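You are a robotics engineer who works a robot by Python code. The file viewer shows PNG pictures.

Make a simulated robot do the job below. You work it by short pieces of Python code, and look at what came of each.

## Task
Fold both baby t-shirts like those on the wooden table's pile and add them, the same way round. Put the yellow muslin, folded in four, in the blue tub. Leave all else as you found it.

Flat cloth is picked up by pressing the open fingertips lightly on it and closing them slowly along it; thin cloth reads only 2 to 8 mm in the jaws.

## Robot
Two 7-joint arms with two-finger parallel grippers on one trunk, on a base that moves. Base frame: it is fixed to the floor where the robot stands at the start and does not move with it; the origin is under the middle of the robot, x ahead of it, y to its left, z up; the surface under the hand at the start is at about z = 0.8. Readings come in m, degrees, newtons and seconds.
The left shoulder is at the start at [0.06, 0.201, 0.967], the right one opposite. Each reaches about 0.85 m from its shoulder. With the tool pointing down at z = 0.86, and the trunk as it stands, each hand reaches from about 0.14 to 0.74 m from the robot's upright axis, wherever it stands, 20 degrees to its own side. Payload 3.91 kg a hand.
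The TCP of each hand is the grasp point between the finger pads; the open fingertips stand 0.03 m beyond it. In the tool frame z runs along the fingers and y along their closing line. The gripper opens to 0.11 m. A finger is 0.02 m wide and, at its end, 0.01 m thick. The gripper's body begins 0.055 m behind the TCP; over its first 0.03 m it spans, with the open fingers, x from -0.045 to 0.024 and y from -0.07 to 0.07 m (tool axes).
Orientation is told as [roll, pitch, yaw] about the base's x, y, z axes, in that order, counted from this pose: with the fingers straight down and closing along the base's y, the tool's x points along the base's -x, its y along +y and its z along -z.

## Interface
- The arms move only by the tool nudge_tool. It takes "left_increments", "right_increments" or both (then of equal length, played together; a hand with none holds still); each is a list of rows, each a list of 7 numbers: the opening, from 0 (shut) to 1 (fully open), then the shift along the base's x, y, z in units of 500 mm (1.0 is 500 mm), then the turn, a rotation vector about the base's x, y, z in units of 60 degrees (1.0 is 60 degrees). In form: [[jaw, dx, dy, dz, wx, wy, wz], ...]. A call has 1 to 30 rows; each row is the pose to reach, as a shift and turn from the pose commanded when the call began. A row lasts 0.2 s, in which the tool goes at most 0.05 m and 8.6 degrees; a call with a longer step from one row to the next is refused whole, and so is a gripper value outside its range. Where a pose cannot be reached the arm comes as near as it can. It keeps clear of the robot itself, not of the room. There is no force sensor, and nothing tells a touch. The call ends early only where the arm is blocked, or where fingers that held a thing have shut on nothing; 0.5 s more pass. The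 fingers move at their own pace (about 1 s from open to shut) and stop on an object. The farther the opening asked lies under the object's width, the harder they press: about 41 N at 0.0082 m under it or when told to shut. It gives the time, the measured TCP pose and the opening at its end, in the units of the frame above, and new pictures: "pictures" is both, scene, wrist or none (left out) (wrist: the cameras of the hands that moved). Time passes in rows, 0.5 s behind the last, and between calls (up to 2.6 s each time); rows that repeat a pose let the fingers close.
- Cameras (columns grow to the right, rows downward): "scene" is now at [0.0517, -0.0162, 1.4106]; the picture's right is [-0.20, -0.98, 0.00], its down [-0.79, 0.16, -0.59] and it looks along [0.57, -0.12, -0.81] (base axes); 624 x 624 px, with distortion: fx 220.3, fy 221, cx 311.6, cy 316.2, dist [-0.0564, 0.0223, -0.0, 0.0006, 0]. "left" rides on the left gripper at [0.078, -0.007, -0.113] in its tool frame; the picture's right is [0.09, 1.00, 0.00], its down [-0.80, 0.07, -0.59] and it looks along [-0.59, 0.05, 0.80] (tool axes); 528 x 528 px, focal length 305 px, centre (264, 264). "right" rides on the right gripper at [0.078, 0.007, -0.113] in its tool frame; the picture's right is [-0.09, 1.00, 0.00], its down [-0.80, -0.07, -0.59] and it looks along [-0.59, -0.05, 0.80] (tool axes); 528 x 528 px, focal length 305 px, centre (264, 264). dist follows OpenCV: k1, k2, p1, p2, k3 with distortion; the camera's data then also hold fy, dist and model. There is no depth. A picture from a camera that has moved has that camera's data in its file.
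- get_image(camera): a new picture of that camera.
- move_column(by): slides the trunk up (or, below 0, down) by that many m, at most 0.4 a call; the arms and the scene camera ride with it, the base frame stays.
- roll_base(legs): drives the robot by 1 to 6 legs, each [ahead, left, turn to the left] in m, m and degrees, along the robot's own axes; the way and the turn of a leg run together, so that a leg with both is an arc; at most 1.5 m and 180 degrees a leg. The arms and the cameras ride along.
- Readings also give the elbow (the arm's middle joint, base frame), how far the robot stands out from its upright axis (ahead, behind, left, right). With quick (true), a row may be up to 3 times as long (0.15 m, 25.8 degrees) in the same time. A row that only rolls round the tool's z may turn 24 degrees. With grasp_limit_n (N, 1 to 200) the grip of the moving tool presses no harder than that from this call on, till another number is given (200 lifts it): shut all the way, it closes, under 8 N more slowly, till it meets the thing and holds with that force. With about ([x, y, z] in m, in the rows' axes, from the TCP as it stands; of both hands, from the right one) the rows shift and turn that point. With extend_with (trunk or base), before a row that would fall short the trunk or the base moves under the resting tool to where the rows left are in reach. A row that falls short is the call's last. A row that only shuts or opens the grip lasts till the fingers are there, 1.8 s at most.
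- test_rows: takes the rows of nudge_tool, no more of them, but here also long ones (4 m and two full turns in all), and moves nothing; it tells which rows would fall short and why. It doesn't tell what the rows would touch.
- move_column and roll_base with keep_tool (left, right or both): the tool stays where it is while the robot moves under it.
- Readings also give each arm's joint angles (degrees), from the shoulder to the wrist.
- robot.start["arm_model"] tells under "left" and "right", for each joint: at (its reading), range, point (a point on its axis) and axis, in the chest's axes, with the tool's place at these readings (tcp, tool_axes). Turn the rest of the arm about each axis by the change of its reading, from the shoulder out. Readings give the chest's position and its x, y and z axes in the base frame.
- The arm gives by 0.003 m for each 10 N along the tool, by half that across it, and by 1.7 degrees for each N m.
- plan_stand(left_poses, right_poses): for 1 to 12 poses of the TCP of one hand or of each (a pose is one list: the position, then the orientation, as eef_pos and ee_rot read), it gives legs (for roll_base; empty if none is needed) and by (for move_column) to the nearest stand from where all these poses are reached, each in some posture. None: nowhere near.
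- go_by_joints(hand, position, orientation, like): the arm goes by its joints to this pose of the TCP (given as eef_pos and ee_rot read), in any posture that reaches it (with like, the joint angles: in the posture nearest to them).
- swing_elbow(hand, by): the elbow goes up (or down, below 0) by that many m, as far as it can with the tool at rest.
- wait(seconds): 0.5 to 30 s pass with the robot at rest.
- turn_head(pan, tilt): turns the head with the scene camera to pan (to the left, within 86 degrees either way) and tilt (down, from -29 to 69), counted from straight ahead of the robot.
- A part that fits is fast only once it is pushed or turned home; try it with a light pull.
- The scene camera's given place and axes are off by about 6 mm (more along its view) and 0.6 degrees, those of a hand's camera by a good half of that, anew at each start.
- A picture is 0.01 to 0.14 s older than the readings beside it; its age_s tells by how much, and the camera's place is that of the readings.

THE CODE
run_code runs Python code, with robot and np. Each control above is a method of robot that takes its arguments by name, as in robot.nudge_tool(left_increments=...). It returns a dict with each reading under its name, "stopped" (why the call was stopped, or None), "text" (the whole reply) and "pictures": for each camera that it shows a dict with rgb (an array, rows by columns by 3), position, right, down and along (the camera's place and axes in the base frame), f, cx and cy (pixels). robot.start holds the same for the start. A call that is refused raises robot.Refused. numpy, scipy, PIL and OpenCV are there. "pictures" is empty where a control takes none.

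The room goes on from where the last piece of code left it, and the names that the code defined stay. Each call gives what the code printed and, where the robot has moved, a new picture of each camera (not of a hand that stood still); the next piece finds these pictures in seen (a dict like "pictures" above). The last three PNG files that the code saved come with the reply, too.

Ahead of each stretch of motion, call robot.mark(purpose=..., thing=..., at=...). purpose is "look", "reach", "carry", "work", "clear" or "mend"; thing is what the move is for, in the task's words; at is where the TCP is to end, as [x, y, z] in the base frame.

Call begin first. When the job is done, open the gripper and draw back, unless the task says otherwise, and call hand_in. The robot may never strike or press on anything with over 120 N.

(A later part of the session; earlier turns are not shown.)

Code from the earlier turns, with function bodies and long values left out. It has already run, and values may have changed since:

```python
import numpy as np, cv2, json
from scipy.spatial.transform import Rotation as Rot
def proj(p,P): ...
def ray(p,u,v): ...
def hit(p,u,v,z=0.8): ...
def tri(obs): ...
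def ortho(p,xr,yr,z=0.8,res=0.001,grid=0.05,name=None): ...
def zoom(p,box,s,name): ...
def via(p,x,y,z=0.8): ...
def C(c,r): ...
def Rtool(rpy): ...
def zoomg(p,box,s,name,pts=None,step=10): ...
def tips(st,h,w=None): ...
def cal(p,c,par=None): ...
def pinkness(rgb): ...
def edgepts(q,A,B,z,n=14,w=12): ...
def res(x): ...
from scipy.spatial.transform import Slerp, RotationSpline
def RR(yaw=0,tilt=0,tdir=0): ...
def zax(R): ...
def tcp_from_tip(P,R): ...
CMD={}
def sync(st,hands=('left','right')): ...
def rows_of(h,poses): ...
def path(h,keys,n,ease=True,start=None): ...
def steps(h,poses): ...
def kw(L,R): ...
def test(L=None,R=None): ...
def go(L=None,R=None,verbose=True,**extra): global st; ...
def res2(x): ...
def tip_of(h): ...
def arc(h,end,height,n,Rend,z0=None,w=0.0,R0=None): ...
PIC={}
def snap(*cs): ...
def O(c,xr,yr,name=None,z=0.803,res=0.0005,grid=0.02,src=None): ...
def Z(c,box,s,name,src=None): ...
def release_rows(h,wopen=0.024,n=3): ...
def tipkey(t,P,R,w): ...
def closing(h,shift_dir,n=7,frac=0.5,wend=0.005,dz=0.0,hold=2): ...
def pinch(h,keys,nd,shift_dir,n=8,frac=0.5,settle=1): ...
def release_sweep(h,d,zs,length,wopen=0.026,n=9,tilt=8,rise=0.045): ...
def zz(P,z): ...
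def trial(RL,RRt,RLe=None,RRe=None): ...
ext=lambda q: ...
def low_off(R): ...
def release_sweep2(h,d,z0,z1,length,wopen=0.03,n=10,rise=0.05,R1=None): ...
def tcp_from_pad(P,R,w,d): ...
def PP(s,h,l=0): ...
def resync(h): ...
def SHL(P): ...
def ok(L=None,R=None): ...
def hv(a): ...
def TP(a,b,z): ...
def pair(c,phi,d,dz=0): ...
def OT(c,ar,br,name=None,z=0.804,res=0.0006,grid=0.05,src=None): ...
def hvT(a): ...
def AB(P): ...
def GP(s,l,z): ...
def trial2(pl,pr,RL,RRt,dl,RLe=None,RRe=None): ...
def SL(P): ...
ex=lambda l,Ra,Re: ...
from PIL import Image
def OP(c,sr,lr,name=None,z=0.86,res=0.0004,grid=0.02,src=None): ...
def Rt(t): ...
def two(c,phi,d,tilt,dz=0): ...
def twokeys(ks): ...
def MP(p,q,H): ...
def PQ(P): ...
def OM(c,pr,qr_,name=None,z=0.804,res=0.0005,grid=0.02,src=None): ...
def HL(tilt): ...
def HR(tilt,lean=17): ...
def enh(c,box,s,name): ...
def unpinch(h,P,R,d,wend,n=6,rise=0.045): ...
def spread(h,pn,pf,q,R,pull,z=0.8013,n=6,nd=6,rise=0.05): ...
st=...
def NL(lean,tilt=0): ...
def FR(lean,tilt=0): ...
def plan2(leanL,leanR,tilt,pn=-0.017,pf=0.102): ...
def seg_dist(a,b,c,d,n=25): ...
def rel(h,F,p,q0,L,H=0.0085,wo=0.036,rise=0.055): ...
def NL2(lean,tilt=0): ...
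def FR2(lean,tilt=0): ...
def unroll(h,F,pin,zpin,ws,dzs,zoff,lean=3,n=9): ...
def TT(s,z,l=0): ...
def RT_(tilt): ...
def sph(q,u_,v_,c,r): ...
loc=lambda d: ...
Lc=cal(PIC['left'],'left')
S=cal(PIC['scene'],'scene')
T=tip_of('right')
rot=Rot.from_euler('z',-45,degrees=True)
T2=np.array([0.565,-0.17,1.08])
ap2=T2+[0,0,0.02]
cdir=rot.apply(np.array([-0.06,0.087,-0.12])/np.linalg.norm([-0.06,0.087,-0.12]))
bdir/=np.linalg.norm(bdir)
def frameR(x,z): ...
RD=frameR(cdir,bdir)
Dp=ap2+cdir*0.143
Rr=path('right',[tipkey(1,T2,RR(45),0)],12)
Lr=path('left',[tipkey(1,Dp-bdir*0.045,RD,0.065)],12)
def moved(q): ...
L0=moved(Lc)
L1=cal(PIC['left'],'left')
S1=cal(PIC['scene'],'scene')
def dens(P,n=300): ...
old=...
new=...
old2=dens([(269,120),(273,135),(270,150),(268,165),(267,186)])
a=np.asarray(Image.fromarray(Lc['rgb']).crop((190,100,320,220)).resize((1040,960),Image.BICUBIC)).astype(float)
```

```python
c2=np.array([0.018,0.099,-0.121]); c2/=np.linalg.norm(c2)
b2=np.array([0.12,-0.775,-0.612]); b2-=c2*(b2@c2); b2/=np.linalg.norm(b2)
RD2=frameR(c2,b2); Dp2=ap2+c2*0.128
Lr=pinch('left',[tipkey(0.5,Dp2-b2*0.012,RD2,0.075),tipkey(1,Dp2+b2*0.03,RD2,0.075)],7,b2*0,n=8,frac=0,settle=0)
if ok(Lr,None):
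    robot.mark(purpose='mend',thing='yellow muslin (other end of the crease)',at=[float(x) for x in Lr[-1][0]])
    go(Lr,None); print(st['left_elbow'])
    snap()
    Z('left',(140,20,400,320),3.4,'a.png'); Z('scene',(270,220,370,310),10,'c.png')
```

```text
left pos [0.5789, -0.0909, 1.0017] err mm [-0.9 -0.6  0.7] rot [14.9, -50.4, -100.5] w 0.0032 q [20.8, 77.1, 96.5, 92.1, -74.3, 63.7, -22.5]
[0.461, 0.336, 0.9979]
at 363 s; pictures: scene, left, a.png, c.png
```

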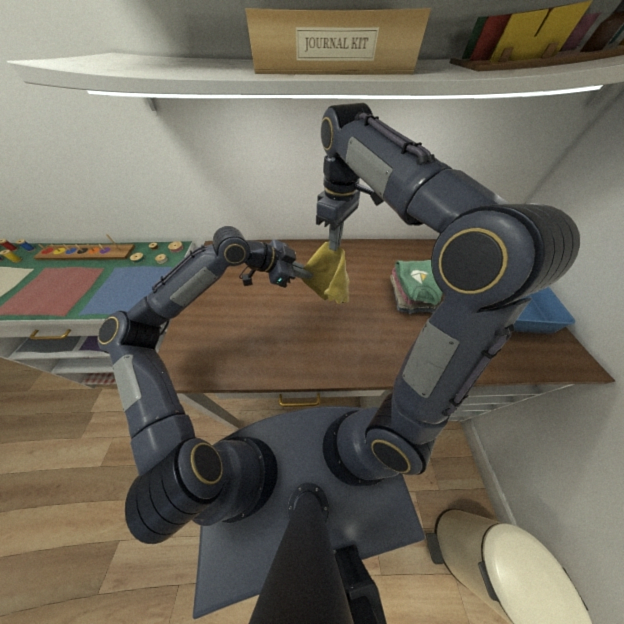

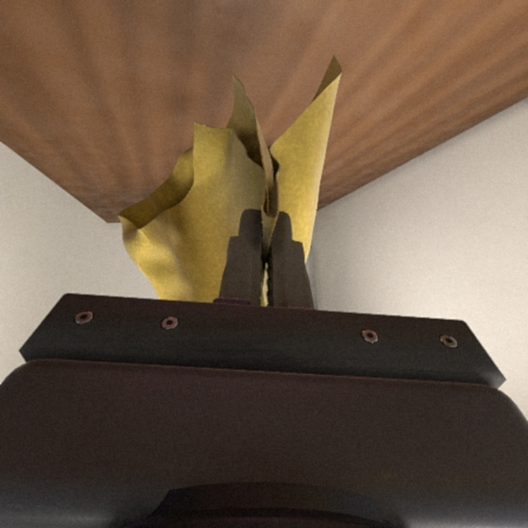

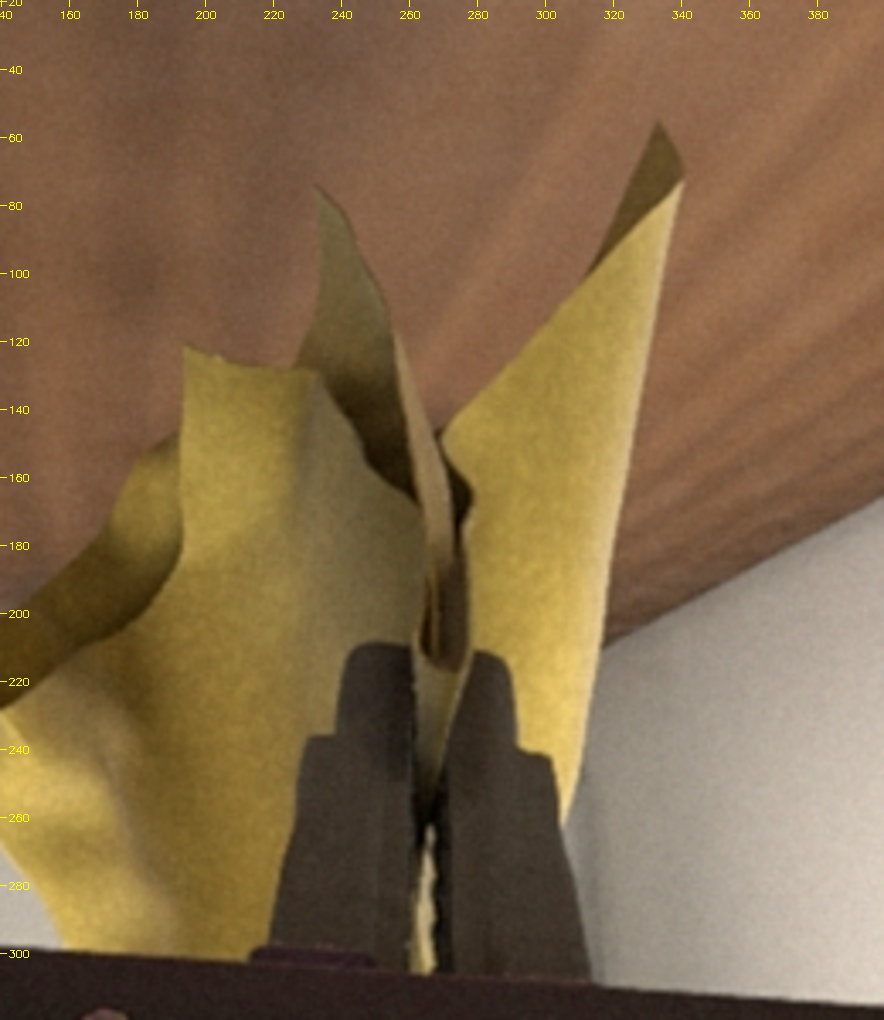

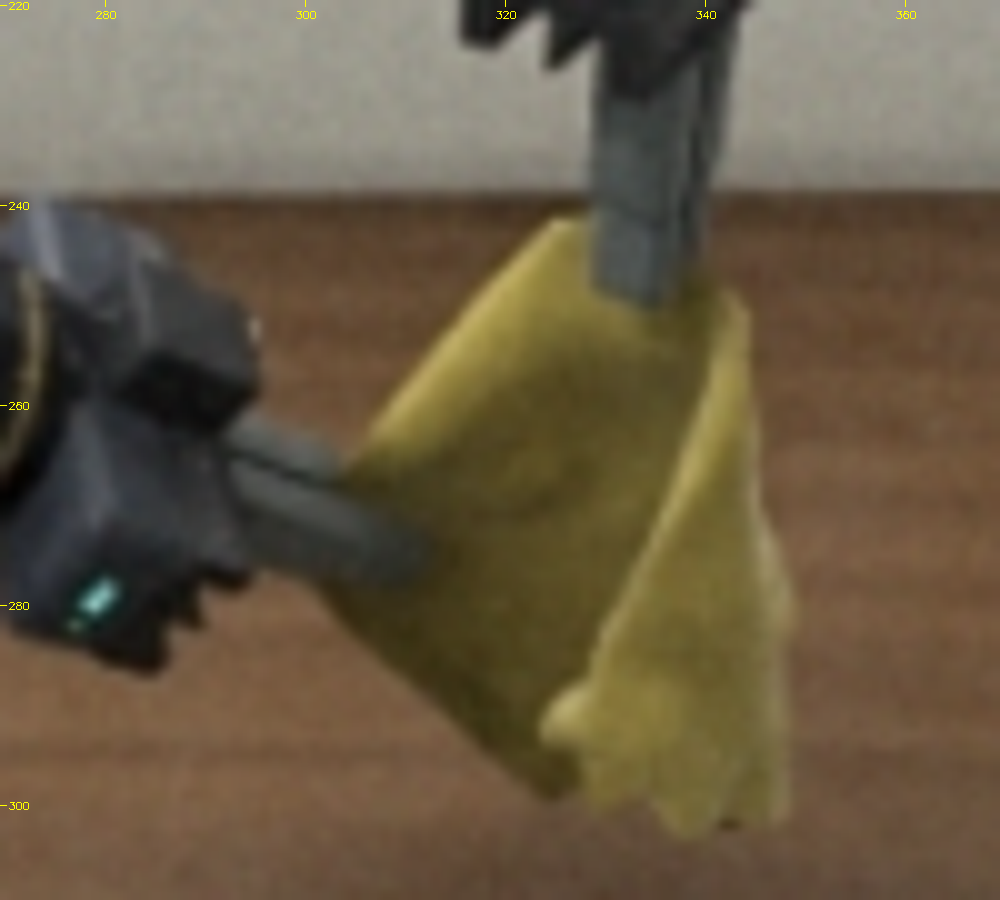

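```python
def hang(A,phi,tilt,leanR=20,leanL=3,sep=0.124):
    """A: the muslin's centre corner; crease runs along phi"""
    A=np.array(A,float); Tt=RR(0,tilt,phi-90); c=hv(phi)
    Rr_=Tt*RR(phi,leanR,phi); Rl_=Tt*RR(phi-180,leanL,phi-180)
    return (A+c*sep+zax(Rl_)*0.037,Rl_),(A+zax(Rr_)*0.018,Rr_)
(l1,Rl1),(r1,Rr1)=hang((0.555,-0.175,1.06),82,8)
n=12; s=np.arange(1,n+1)/n; s=0.6*s+0.4*(0.5-0.5*np.cos(np.pi*s))
tl0,tr0=tip_of('left'),tip_of('right'); d0=tl0-tr0; d1=l1-r1; print(np.linalg.norm(d0),np.linalg.norm(d1))
SLl=Slerp([0,1],Rot.concatenate([CMD['left']['R'],Rl1])); SLr=Slerp([0,1],Rot.concatenate([CMD['right']['R'],Rr1]))
Lr=[];Rr=[]
for f in s:
    r=tr0+(r1-tr0)*f; d=d0+(d1-d0)*f; d*=(np.linalg.norm(d0)*(1-f)+np.linalg.norm(d1)*f)/np.linalg.norm(d)
    Rr.append((tcp_from_tip(r,SLr(f)),SLr(f),0.0)); Lr.append((tcp_from_tip(r+d,SLl(f)),SLl(f),0.0))
if ok(Lr,Rr):
    robot.mark(purpose='mend',thing='yellow muslin (hang it flat from both hands)',at=[float(x) for x in Lr[-1][0]])
    go(Lr,Rr)
    snap()
    Z('left',(120,20,420,320),3.4,'a.png'); Z('right',(120,20,420,320),3.4,'b.png'); Z('scene',(270,220,370,320),10,'c.png')
```

```text
0.11404409975803036 0.11762599577011162
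left pos [0.572, -0.0536, 1.0538] err mm [-1.3 -0.8  1.7] rot [7.9, -3.2, -98.6] w 0.0032 q [-6.2, 57.3, 76.3, 67.0, -67.6, 103.4, -31.6]
right pos [0.5531, -0.1788, 1.0701] err mm [ 0.  -0.3 -0.1] rot [-8.3, -19.9, 84.7] w 0.0025 q [-24.5, 10.5, -17.6, 87.5, 1.0, 72.5, -78.0]
at 366 s; pictures: scene, right, left, a.png, b.png, c.png
```

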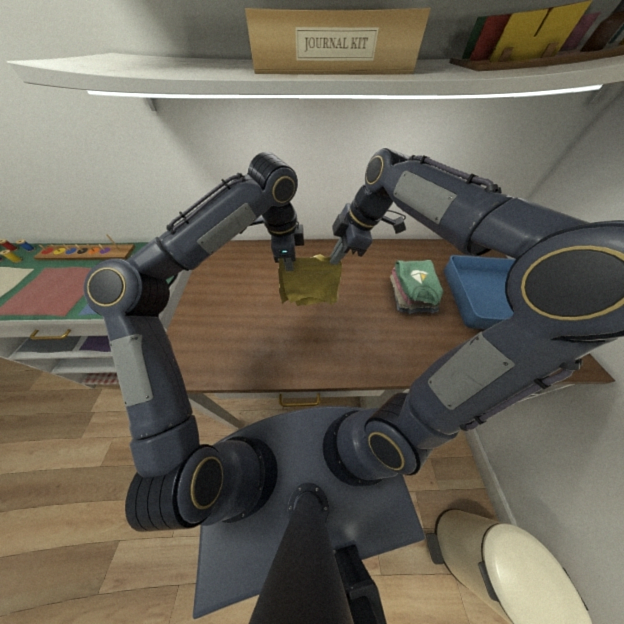

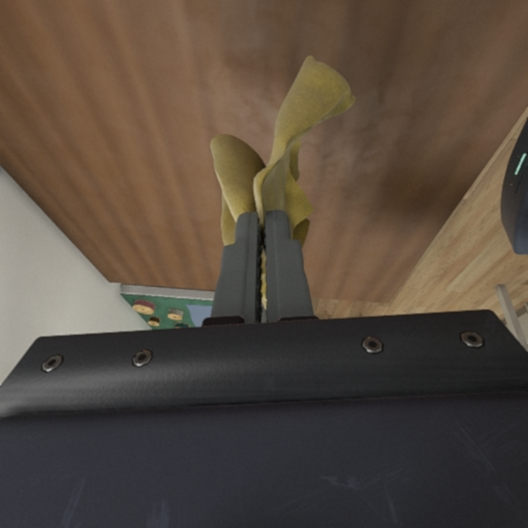

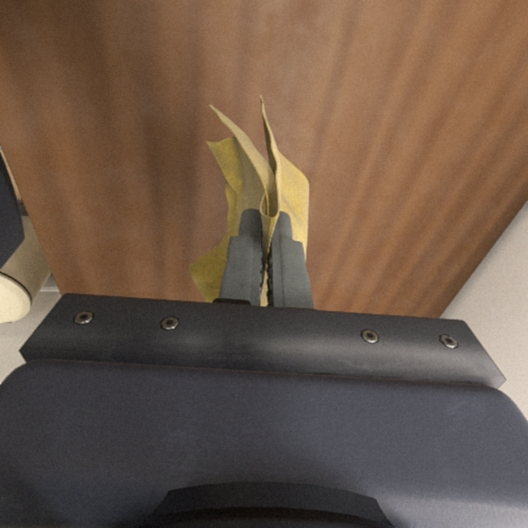

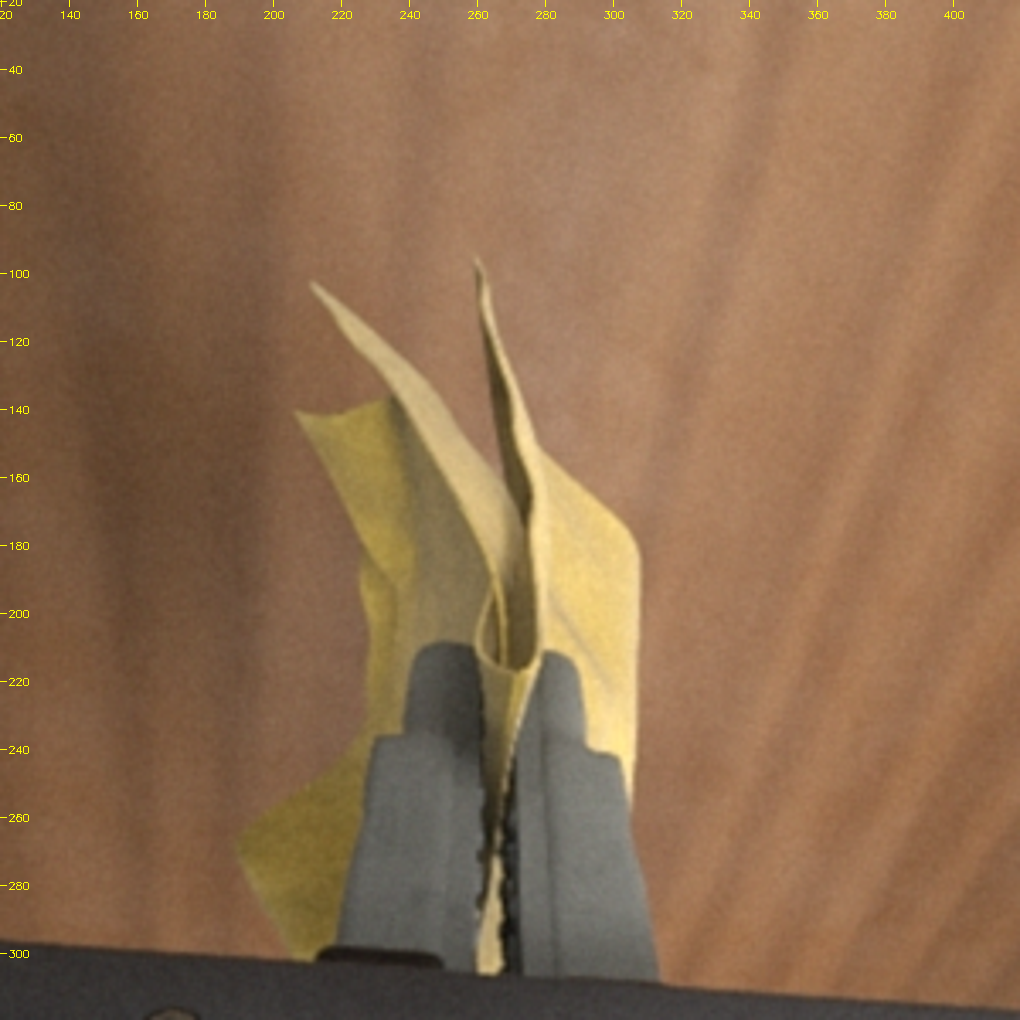

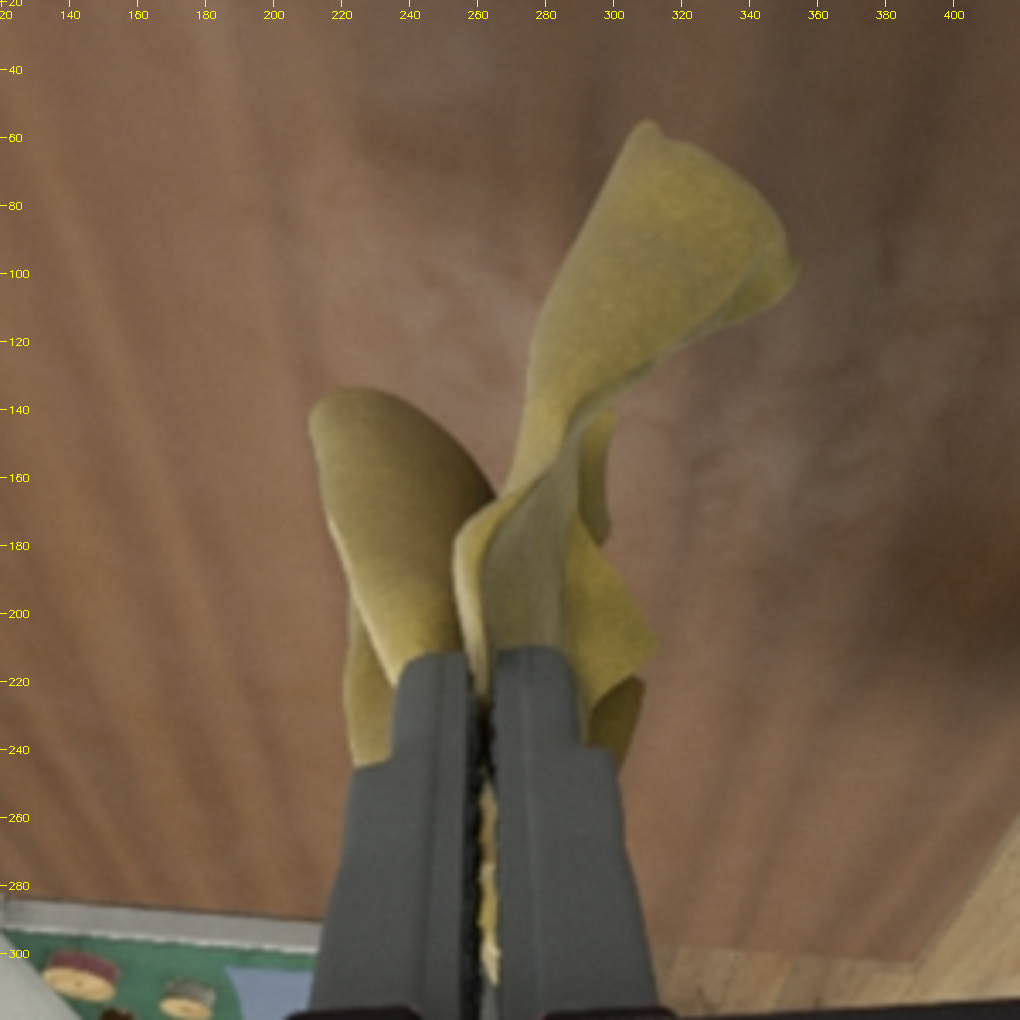

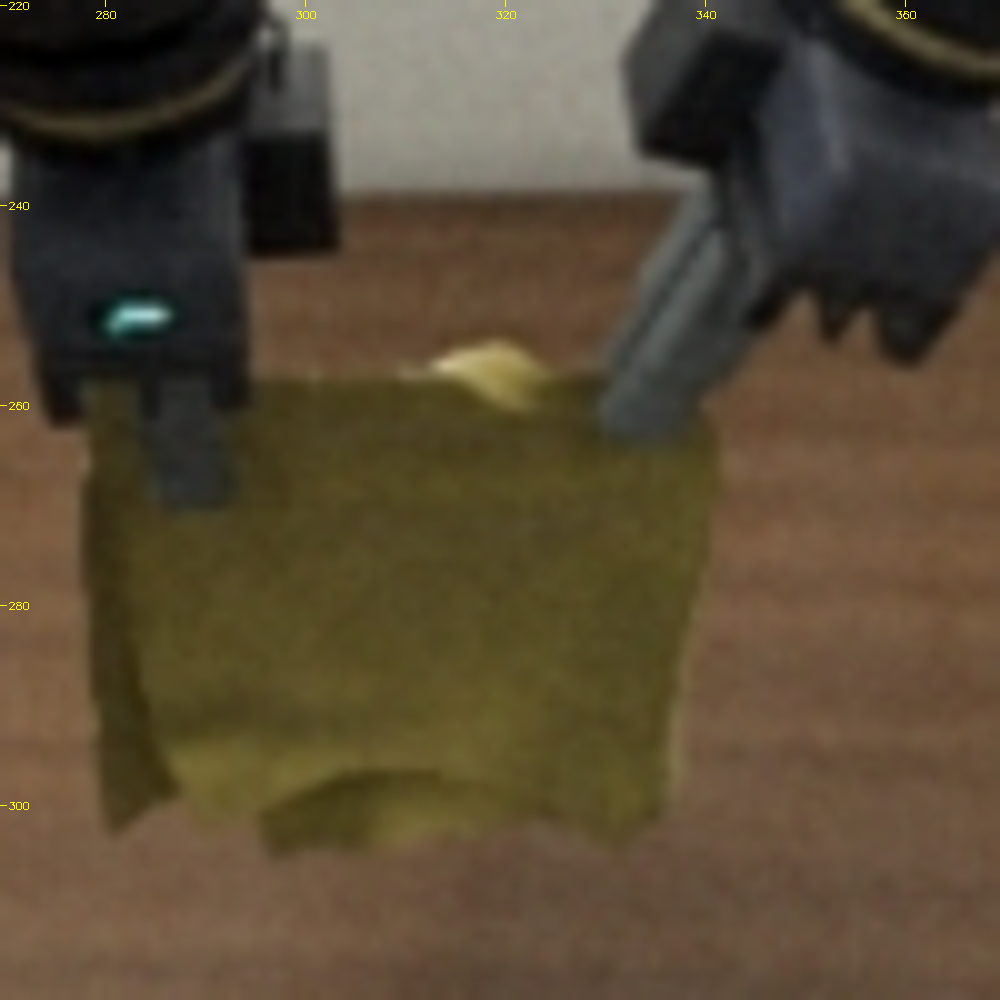

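```python
(l1,Rl1),(r1,Rr1)=hang((0.555,-0.177,1.06),82,4,leanR=46,sep=0.129)
Rr=path('right',[tipkey(1,r1,Rr1,0)],6); Lr=path('left',[tipkey(1,l1,Rl1,0)],6)
print(np.linalg.norm(l1-r1))
if ok(Lr,Rr):
    robot.mark(purpose='mend',thing='yellow muslin (hang it flat from both hands)',at=[float(x) for x in Rr[-1][0]])
    go(Lr,Rr)
    snap()
    Z('left',(120,20,420,320),3.4,'a.png'); Z('right',(120,20,420,320),3.4,'b.png'); Z('scene',(270,220,370,320),10,'c.png')
```

```text
0.11670439709932443
left pos [0.5721, -0.0499, 1.053] err mm [-1.3 -0.2  1. ] rot [4.0, -3.1, -98.0] w 0.0032 q [-8.4, 54.4, 68.3, 63.7, -59.6, 102.5, -34.7]
right pos [0.5537, -0.1849, 1.0673] err mm [ 0.3 -0.1 -0.3] rot [-5.9, -46.0, 86.5] w 0.0025 q [-9.9, 11.6, -18.5, 89.9, 31.1, 75.8, -100.7]
at 369 s; pictures: scene, right, left, a.png, b.png, c.png
```

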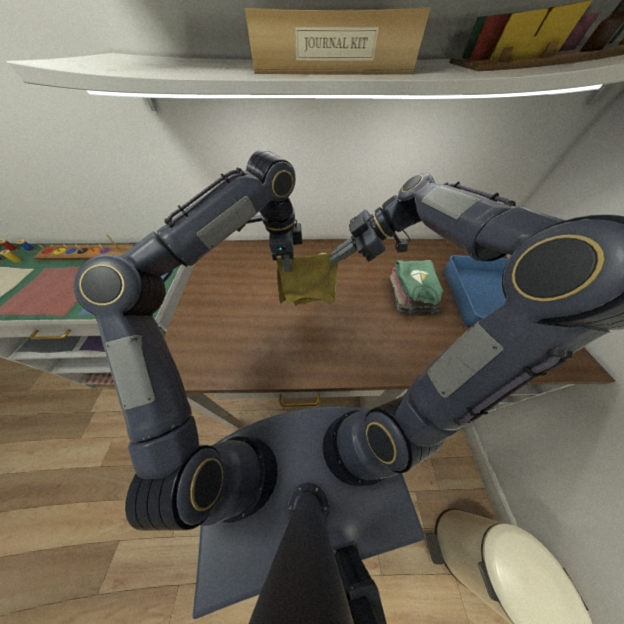

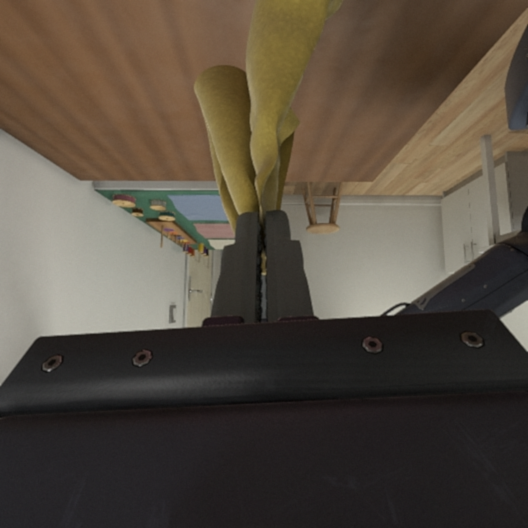

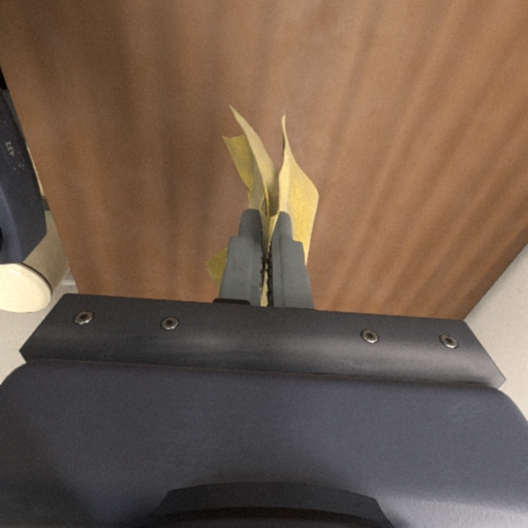

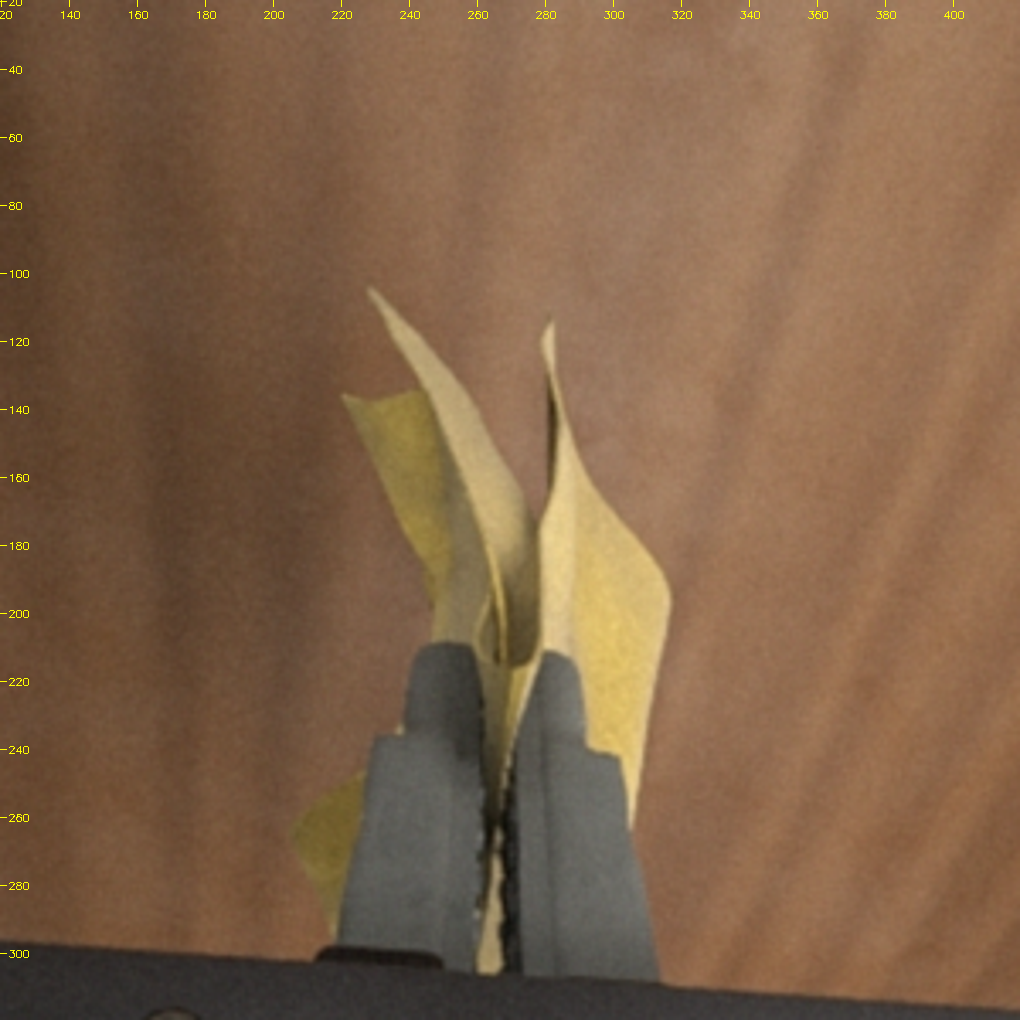

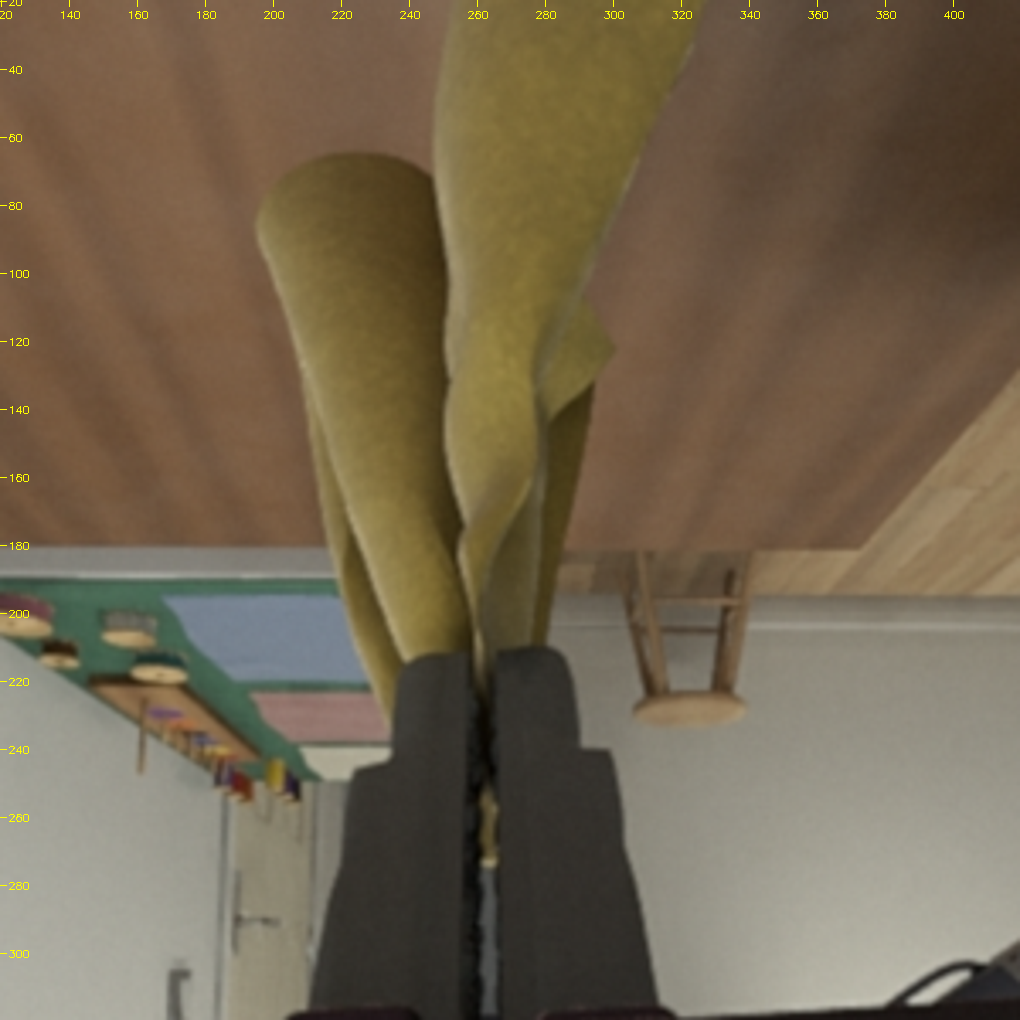

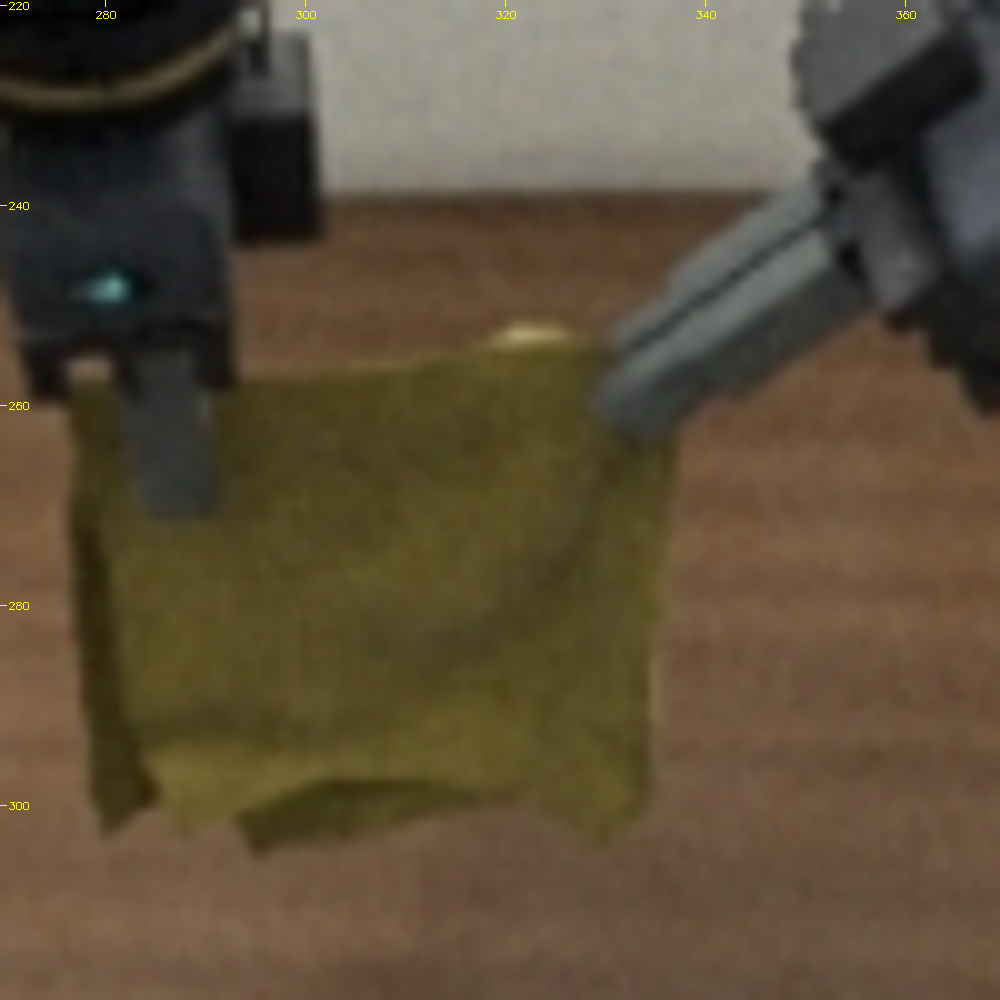

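```python
Lc=cal(PIC['left'],'left'); S=cal(PIC['scene'],'scene'); Rc=cal(PIC['right'],'right')
A_=np.array([0.555,-0.177,1.06]); cu,cv=hv(-8),hv(82)
lo=lambda P: np.round([(P-A_)@cu,(P-A_)@cv,P[2]-A_[2]],3).tolist()
for n,ob in(('c3',[(Lc,228,104),(S,280.5,303)]),('c1',[(Lc,220,136),(S,289,302.5)]),('c1b',[(Lc,220,136),(Rc,301,122)]),('c2?',[(S,295,305),(Rc,301,122)]),('nearR',[(Lc,205,266),(S,330,304)]),('far bulge',[(Lc,316,196),(Rc,196,85)])):
    X,e=tri(ob); print(n,lo(X),e)
for z in(0.88,0.895,0.91): print(z,'farU',lo(hit(Rc,225,65,z)),lo(hit(Rc,196,85,z)),'c4',lo(hit(Lc,281,113,z)),'c2',lo(hit(S,295,305,z)),'nearR',lo(hit(S,330,304,z)),'farL',lo(hit(Lc,316,196,z)))
```

```text
c3 [-0.023, 0.16, -0.151] [array([0.6, 1.9]), array([-0.4,  0.2])]
c1 [-0.028, 0.135, -0.146] [array([1.6, 4.3]), array([-1. ,  0.6])]
c1b [-0.028, 0.138, -0.149] [array([1.1, 0. ]), array([0.9, 0. ])]
c2? [-0.031, 0.118, -0.142] [array([-1.2, -2.2]), array([ 6. , -6.5])]
nearR [-0.044, 0.012, -0.139] [array([-0.4, -0.8]), array([ 0.2, -0.2])]
far bulge [0.06, 0.089, -0.153] [array([1.3, 0.3]), array([ 1.4, -0.4])]
0.88 farU [0.04, 0.101, -0.18] [0.072, 0.124, -0.18] c4 [0.021, 0.151, -0.18] c2 [-0.01, 0.116, -0.18] nearR [-0.013, 0.006, -0.18] farL [0.067, 0.076, -0.18]
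0.895 farU [0.037, 0.083, -0.165] [0.066, 0.105, -0.165] c4 [0.019, 0.155, -0.165] c2 [-0.022, 0.116, -0.165] nearR [-0.025, 0.008, -0.165] farL [0.063, 0.083, -0.165]
0.91 farU [0.034, 0.066, -0.15] [0.061, 0.086, -0.15] c4 [0.017, 0.158, -0.15] c2 [-0.034, 0.115, -0.15] nearR [-0.037, 0.011, -0.15] farL [0.058, 0.091, -0.15]
at 369 s; pictures: none, as the robot has not moved
```

```python
def hangkeys(ks,phi=82):
    KL=[];KR=[]
    for t,A,tilt,lr,sep in ks:
        (l,Rl),(r,Rr_)=hang(A,phi,tilt,leanR=lr,sep=sep); KL.append(tipkey(t,l,Rl,0)); KR.append(tipkey(t,r,Rr_,0))
    return KL,KR
KL,KR=hangkeys([(0.22,(0.675,-0.194,0.99),8,42,0.129),(0.33,(0.69,-0.196,0.962),10,42,0.129),(0.52,(0.625,-0.187,0.945),12,40,0.129),(0.76,(0.545,-0.176,0.90),16,33,0.128),(1,(0.48,-0.167,0.848),20,25,0.127)])
Lr=path('left',KL,26); Rr=path('right',KR,26)
if ok(Lr,Rr):
    robot.mark(purpose='mend',thing='yellow muslin (lay it flat to open the curl)',at=[float(x) for x in Rr[-1][0]])
    go(Lr,Rr); print(st['left_elbow'],st['right_elbow'])
    snap()
    O('left',(0.44,0.70),(-0.20,0.04),name='a.png',res=0.0003,z=0.807); O('right',(0.44,0.70),(-0.24,0.0),name='b.png',res=0.0003,z=0.807); Z('scene',(260,260,380,380),8,'c.png')
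```

```text
left pos [0.4993, -0.0426, 0.8447] err mm [-1.  -0.6  4.2] rot [20.6, -3.0, -99.1] w 0.0034 q [2.7, 57.4, 58.2, 112.7, -86.6, 67.7, 0.8]
right pos [0.4756, -0.1704, 0.8576] err mm [-0.4  0.7  0.2] rot [-21.7, -23.4, 91.1] w 0.0025 q [-10.7, 12.0, -16.7, 133.0, 31.4, 16.8, -124.2]
[0.437, 0.276, 1.134] [0.22, -0.303, 1.282]
at 375 s; pictures: scene, right, left, a.png, b.png, c.png
```

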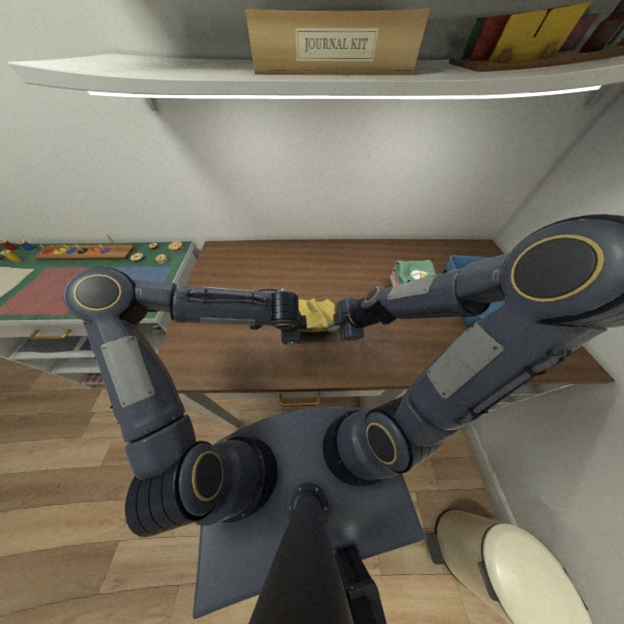

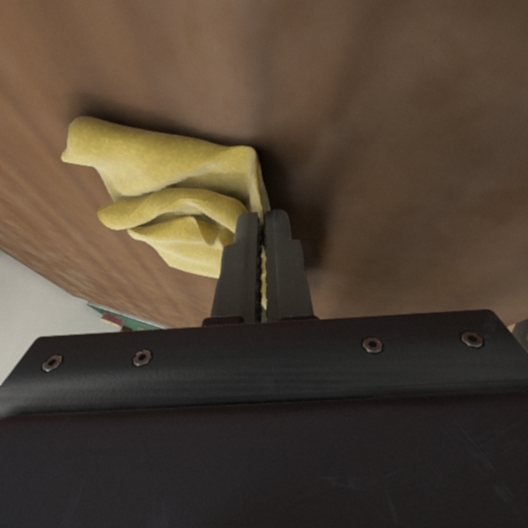

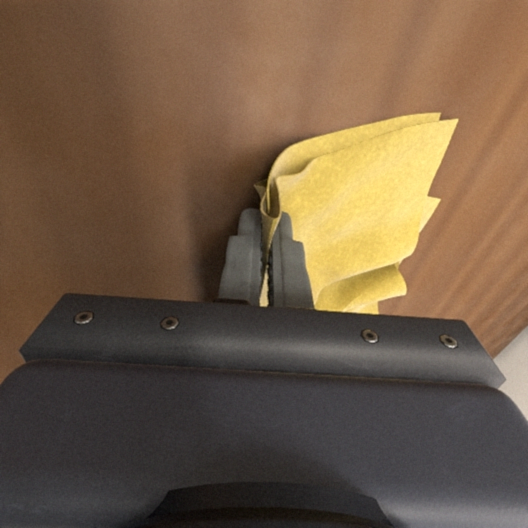

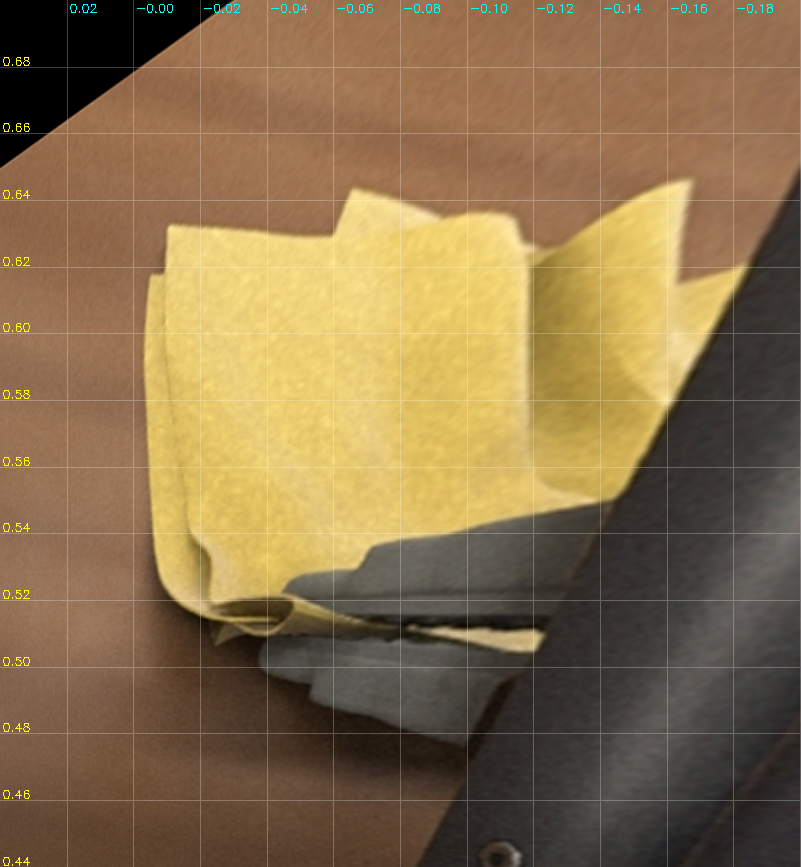

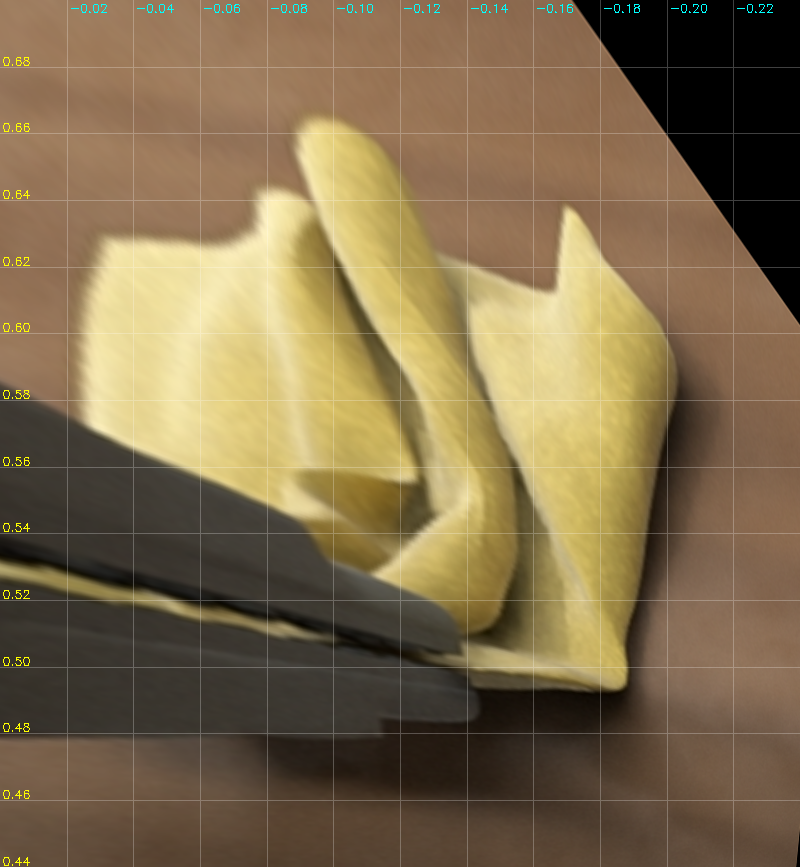

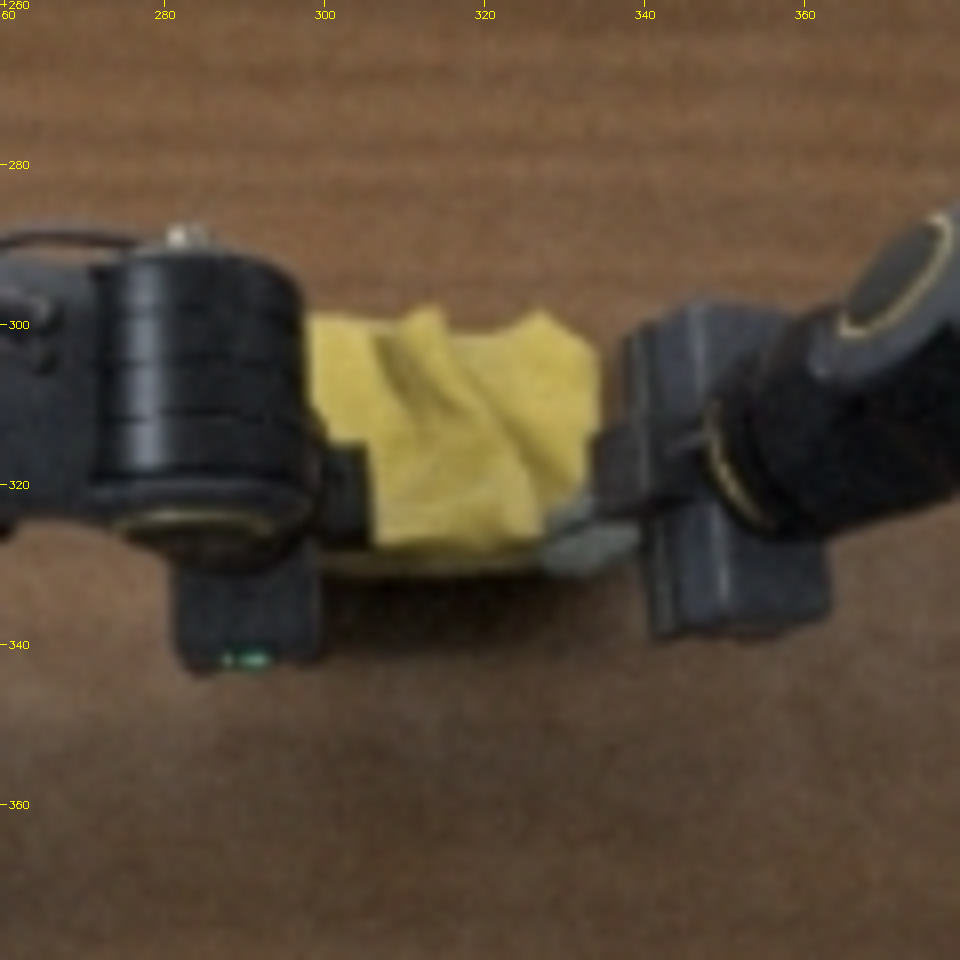

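```python
c=CMD['right']; t0=tip_of('right'); z0=zax(c['R'])
keys=[(0.15,c['p'],c['R'],0.03),(0.35,c['p']-z0*0.035+[0,0,0.005],c['R'],0.04),tipkey(0.65,np.array([0.53,-0.2,0.9]),RR(40,12,40),0.04),tipkey(1,np.array([0.59,-0.15,0.885]),RR(-8),0.04)]
Rr=path('right',keys,22,ease=False)
test(None,Rr)
if ok(None,Rr):
    robot.mark(purpose='mend',thing='yellow muslin (curled side)',at=[float(x) for x in Rr[-1][0]])
    go(None,Rr)
    snap()
    O('left',(0.44,0.70),(-0.20,0.04),name='a.png',res=0.0003,z=0.807); O('right',(0.44,0.70),(-0.24,0.0),name='b.png',res=0.0003,z=0.807); Z('scene',(260,260,380,380),8,'c.png')
```

```text
right max step (0.0151, np.float64(7.57))
every row is in reach
right pos [0.5898, -0.1498, 0.9136] err mm [-0.2  0.2 -0.4] rot [-0.1, 0.2, -8.2] w 0.0399 q [-39.1, 37.6, -38.9, 88.6, 2.9, 62.9, 12.8]
at 380 s; pictures: scene, right, a.png, b.png, c.png
```

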